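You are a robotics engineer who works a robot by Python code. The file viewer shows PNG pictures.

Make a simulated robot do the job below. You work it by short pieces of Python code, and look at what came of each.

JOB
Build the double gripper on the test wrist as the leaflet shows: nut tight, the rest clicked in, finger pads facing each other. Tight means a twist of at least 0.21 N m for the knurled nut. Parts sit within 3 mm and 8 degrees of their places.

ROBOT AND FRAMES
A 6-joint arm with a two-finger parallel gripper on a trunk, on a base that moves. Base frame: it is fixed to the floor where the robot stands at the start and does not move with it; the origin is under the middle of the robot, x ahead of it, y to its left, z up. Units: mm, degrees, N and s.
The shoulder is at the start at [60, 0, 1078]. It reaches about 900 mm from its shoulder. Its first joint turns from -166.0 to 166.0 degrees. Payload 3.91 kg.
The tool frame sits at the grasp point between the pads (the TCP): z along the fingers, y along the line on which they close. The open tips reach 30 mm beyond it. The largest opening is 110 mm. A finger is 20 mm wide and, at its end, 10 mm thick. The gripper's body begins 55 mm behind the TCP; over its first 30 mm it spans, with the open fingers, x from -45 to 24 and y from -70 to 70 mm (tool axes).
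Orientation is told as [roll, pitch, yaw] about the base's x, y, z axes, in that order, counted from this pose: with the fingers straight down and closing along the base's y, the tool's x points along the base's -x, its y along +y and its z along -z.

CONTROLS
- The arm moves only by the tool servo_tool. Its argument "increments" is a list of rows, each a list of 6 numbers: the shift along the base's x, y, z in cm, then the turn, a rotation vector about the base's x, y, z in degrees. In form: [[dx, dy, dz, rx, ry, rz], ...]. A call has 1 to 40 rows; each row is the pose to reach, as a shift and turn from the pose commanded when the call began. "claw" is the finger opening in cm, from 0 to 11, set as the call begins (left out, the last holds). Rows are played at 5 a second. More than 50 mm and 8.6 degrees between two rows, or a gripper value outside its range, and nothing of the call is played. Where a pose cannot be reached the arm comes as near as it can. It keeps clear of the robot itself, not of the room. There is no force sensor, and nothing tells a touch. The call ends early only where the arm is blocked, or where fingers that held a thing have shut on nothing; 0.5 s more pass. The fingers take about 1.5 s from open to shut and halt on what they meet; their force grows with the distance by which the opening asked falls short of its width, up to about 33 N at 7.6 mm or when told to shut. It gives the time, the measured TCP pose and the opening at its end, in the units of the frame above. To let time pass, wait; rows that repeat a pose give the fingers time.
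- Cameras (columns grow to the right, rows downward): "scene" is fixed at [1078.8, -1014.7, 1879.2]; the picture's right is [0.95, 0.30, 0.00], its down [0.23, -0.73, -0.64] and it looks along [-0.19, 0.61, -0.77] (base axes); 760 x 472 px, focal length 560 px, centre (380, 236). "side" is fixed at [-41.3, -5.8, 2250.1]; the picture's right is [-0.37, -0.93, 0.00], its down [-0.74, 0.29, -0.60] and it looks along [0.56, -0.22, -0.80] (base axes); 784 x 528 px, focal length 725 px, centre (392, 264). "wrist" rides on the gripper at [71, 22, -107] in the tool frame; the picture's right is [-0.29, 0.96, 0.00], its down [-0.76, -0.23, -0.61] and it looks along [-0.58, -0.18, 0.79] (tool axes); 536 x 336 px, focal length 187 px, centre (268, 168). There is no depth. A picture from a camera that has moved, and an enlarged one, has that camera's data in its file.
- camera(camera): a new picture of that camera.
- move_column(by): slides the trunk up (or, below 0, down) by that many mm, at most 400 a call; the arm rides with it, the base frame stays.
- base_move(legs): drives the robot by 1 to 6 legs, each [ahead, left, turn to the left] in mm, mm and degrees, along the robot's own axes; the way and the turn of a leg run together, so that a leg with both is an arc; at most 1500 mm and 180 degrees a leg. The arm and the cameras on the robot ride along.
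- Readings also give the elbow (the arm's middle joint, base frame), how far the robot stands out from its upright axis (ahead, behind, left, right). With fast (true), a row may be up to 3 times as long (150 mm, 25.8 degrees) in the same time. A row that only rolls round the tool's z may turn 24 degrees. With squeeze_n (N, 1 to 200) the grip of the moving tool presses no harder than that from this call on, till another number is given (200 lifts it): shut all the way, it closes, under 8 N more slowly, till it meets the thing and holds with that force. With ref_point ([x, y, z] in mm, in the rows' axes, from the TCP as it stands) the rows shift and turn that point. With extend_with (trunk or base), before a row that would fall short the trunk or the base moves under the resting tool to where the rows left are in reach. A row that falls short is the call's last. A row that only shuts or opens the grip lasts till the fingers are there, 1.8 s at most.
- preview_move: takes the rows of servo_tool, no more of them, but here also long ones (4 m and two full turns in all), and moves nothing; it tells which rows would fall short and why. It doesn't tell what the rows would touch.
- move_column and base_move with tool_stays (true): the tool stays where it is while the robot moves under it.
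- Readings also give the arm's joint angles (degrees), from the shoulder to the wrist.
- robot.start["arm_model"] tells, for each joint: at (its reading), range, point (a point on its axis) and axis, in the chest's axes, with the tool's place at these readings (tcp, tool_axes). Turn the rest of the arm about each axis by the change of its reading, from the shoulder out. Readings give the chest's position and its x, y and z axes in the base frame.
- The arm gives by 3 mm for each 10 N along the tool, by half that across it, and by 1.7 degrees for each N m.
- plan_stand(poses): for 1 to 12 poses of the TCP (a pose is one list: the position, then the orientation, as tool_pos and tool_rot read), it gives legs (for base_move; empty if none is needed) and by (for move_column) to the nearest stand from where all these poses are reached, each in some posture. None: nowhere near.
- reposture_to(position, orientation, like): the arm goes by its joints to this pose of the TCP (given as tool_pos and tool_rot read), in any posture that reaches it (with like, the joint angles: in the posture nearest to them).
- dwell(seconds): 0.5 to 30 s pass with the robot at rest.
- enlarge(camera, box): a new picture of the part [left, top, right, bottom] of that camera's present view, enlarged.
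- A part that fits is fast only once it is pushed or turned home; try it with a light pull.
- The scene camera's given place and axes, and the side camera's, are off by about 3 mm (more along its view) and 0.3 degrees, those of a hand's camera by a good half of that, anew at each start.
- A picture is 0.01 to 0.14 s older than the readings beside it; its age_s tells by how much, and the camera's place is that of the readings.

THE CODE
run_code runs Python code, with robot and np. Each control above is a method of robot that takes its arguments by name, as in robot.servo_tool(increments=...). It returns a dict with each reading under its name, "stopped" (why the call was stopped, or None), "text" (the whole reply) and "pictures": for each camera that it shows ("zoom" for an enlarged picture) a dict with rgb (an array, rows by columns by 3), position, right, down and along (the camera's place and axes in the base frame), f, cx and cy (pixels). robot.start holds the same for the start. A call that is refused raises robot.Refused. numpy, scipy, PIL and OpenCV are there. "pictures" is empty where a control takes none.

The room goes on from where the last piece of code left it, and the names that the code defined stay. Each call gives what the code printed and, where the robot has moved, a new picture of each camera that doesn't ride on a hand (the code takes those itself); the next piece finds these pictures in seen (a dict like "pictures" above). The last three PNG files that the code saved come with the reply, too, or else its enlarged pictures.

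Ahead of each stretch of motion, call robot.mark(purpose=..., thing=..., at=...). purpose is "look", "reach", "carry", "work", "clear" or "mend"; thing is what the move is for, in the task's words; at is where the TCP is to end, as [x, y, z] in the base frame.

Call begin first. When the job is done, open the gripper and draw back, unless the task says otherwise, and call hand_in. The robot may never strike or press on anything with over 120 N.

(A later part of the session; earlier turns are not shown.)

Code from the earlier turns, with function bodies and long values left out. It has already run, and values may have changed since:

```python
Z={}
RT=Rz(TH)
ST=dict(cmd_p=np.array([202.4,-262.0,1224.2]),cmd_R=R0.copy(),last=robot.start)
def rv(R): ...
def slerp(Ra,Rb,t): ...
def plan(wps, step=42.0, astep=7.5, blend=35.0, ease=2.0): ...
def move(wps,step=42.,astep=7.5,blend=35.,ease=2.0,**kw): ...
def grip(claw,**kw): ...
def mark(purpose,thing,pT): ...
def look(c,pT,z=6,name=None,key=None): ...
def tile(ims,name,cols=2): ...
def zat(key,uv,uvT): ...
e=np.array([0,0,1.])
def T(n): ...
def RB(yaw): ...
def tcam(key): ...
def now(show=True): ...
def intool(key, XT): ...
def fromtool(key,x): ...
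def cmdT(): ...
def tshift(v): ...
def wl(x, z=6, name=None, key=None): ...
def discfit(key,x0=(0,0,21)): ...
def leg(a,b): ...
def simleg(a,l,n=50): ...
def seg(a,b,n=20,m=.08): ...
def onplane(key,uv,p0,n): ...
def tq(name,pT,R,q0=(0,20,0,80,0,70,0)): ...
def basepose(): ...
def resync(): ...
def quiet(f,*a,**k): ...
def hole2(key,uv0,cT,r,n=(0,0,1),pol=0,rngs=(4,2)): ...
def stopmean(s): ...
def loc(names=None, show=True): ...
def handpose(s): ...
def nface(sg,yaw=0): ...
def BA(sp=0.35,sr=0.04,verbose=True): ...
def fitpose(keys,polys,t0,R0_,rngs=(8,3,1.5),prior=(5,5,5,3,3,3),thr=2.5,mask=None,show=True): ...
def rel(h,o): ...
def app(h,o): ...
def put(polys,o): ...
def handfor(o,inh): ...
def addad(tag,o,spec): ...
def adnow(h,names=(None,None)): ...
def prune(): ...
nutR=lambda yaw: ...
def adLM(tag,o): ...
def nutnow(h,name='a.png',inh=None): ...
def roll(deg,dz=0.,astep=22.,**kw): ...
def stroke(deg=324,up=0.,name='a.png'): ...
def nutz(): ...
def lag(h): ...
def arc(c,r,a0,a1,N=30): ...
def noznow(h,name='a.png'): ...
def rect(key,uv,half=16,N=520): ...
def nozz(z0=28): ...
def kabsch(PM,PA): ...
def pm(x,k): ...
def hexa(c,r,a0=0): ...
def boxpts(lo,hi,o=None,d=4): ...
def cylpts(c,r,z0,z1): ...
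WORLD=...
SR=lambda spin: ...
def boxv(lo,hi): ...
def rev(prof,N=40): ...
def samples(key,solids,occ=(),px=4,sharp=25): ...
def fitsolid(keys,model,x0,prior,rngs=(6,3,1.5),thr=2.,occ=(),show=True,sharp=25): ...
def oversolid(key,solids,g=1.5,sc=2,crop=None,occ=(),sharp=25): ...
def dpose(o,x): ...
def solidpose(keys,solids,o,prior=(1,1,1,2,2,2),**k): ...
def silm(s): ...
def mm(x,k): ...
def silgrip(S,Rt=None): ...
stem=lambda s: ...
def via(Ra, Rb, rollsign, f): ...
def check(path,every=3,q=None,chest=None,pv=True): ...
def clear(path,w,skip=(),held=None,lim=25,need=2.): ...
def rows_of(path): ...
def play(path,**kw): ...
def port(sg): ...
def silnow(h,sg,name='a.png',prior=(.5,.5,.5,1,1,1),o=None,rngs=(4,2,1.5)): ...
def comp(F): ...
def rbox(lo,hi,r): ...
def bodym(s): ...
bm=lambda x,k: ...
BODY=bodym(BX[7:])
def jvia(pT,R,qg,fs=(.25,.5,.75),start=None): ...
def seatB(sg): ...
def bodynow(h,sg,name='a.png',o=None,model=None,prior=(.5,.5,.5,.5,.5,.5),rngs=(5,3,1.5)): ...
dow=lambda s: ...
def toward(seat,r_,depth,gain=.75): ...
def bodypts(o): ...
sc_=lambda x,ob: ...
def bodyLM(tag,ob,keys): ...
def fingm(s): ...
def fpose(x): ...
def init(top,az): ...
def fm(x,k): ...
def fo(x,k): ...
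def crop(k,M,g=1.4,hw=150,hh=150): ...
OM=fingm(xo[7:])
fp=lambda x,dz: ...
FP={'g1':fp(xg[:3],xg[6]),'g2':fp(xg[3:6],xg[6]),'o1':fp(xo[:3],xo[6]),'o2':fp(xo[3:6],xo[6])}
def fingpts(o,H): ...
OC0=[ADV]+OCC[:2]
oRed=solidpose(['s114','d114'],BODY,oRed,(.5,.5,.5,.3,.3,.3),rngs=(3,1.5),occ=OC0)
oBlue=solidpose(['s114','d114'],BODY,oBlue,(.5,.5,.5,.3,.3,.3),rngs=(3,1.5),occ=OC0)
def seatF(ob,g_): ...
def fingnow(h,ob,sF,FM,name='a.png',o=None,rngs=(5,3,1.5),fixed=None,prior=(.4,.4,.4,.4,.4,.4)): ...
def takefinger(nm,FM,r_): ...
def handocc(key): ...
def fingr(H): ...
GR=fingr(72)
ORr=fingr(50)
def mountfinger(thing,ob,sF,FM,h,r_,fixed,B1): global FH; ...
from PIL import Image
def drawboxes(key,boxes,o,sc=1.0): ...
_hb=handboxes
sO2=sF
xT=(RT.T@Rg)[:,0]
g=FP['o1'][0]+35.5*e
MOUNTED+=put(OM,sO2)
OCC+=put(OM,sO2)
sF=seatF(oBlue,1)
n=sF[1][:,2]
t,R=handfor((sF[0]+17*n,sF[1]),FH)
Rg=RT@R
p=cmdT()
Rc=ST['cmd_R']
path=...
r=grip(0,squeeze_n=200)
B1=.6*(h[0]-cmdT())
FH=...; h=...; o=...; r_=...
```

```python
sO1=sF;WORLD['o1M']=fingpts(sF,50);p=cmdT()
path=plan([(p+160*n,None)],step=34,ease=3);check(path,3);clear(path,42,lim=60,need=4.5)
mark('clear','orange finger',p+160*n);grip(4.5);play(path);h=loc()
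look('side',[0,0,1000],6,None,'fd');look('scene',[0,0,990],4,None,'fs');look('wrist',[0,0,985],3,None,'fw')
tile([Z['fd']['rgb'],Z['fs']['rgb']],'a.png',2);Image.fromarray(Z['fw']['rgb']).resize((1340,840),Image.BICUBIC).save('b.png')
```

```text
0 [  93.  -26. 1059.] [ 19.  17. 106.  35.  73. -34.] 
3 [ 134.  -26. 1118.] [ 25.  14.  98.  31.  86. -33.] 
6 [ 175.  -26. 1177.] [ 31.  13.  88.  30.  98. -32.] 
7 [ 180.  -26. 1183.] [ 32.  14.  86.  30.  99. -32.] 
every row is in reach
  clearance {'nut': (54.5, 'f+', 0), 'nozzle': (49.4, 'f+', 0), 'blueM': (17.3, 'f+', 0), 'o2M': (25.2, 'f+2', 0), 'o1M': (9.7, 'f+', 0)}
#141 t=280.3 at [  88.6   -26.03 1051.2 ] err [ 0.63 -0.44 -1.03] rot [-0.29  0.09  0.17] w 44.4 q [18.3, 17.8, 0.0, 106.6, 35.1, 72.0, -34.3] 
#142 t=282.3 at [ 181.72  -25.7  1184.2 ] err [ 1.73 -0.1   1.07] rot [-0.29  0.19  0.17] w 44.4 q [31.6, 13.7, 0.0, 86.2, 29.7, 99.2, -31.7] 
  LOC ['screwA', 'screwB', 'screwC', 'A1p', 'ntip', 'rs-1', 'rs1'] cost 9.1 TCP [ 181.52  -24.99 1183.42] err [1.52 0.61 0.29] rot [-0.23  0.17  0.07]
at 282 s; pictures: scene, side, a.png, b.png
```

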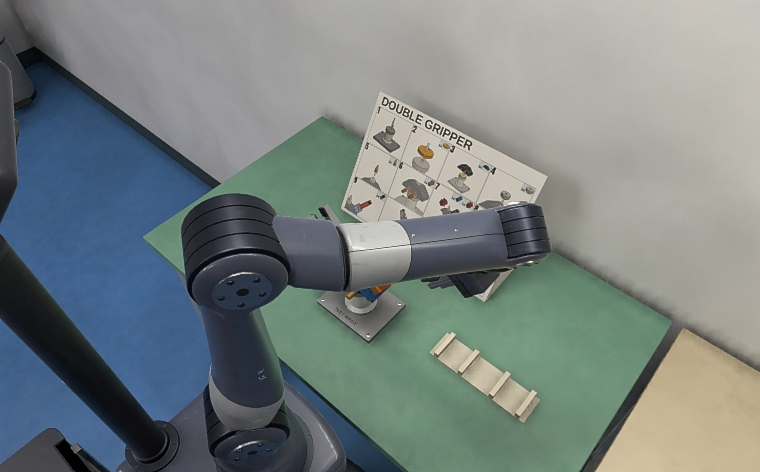

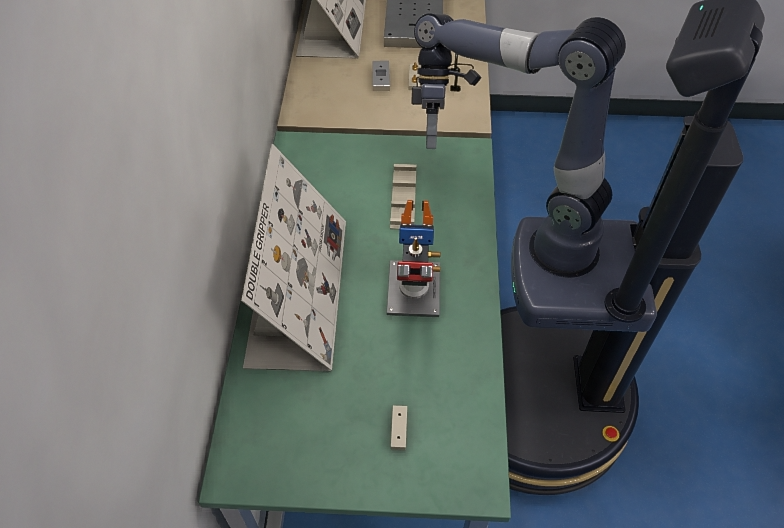

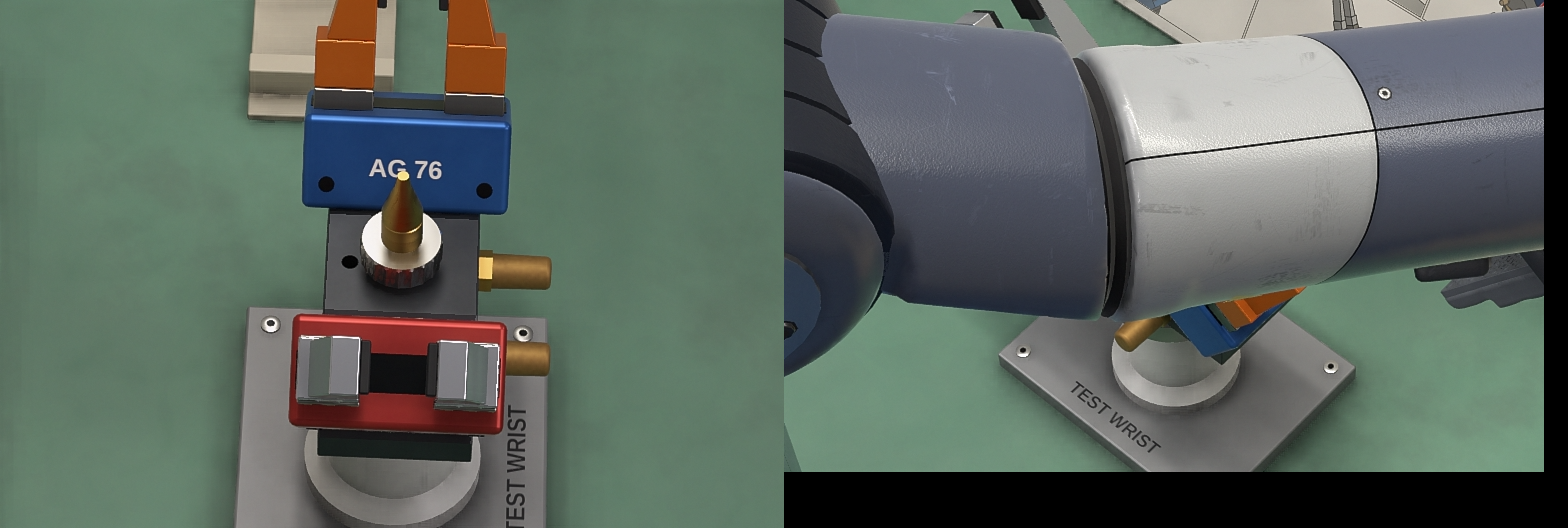

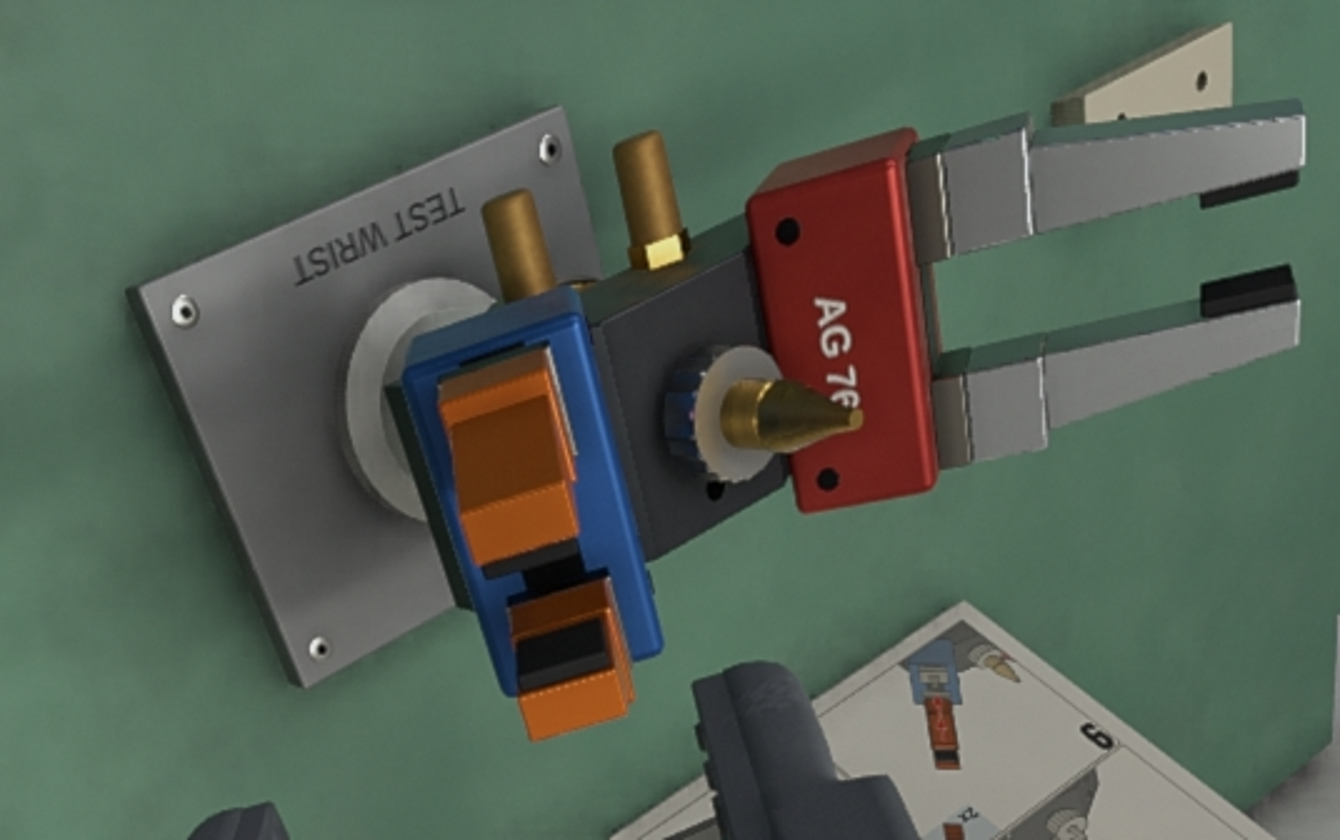

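```python
look('side',[15,0,1020],5,None,'fd')
parts={'blue':(BODY,oBlue),'red':(BODY,oRed),'g+':(GR,seatF(oRed,1)),'g-':(GR,seatF(oRed,-1)),'o+':(ORr,sO1),'o-':(ORr,sO2)}
for k,(M,s) in parts.items():
    oc=list(OC0)
    for k2,(M2,s2) in parts.items():
        if k2!=k: oc+=put(M2,s2)
    o=solidpose(['fw','fd'],M,s,(1,1,1,1,1,1),rngs=(5,3,1.5),occ=oc,show=False);r_=rel(s,o);print(k,r_[0],rv(r_[1]))
s0=robot.start['pictures'];print(s0.keys())
ims=[]
for c in('scene','side'):
    ims+=[s0[c]['rgb'],robot.camera(camera=c)['pictures'][c]['rgb']]
tile(ims,'a.png',2)
```

```text
blue [ 0.01 -0.04 -0.01] [-0.1   0.08 -0.06]
red [ 0.07  0.33 -0.42] [-0.35 -0.06  0.04]
g+ [0.02 0.12 0.28] [ 0.03  0.02 -0.76]
g- [ 0.   -0.15 -0.01] [-0.13 -0.17 -0.21]
o+ [-0.09 -0.13 -0.07] [-0.19  0.17 -0.36]
o- [ 0.09 -0.52  0.07] [-0.49 -0.1   0.26]
dict_keys(['scene', 'wrist', 'side'])
at 282 s; pictures: a.png
```

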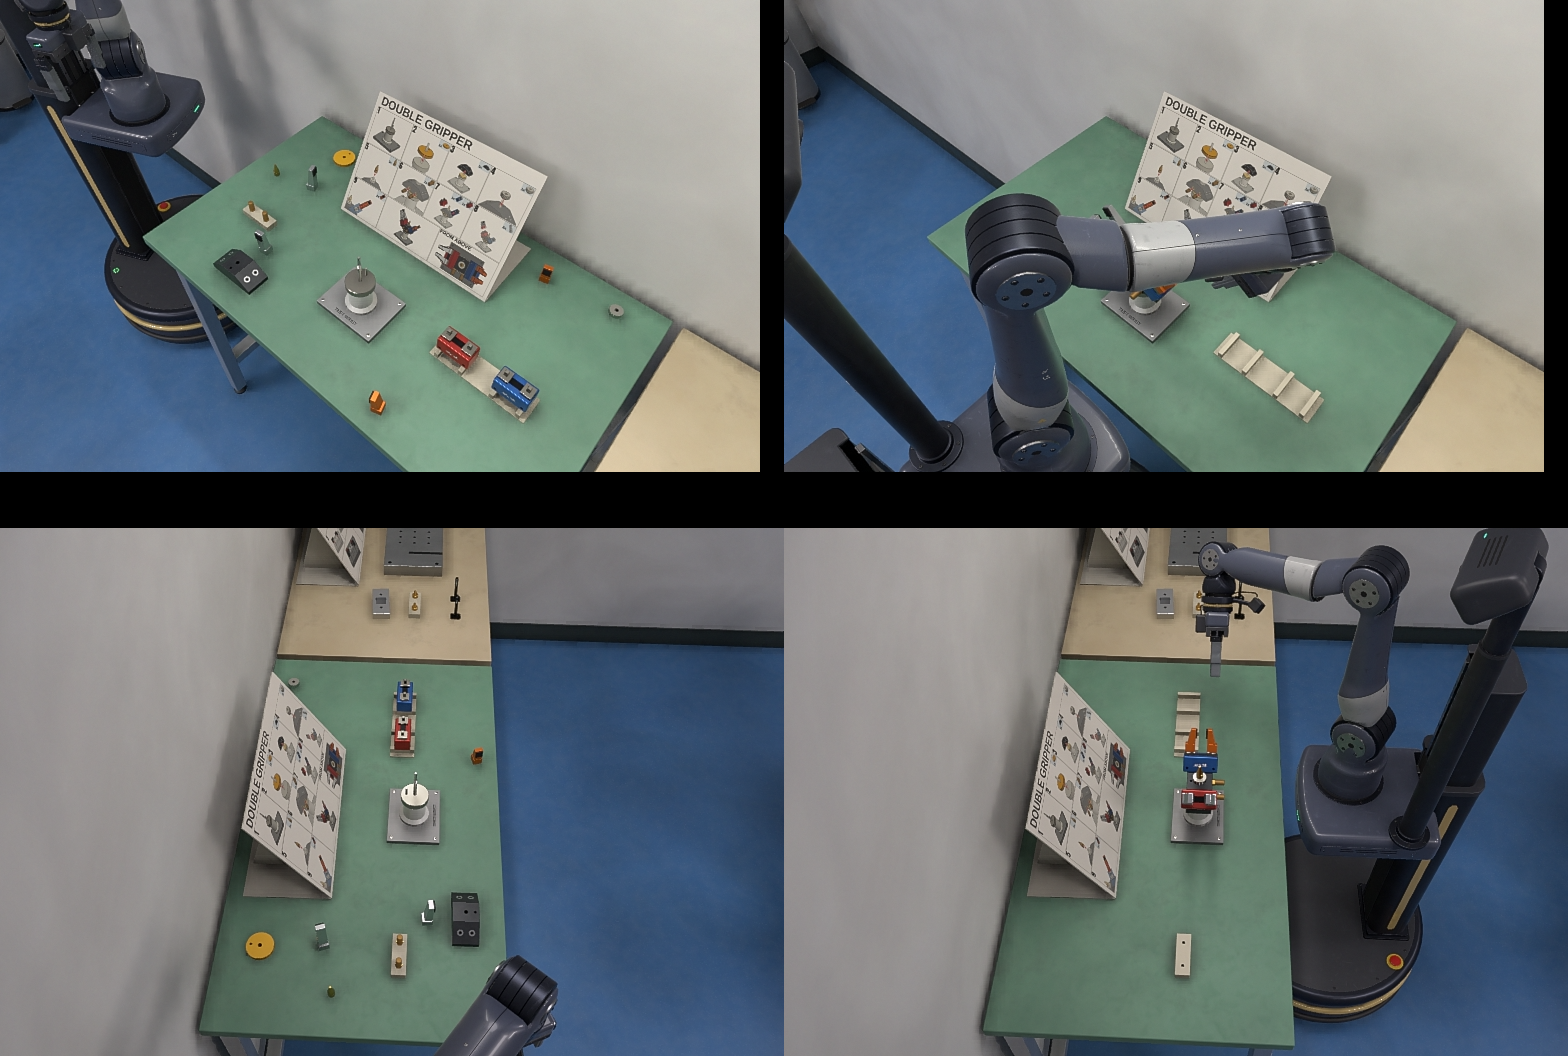

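Request:
hand_in()

```text
Handed in.
```

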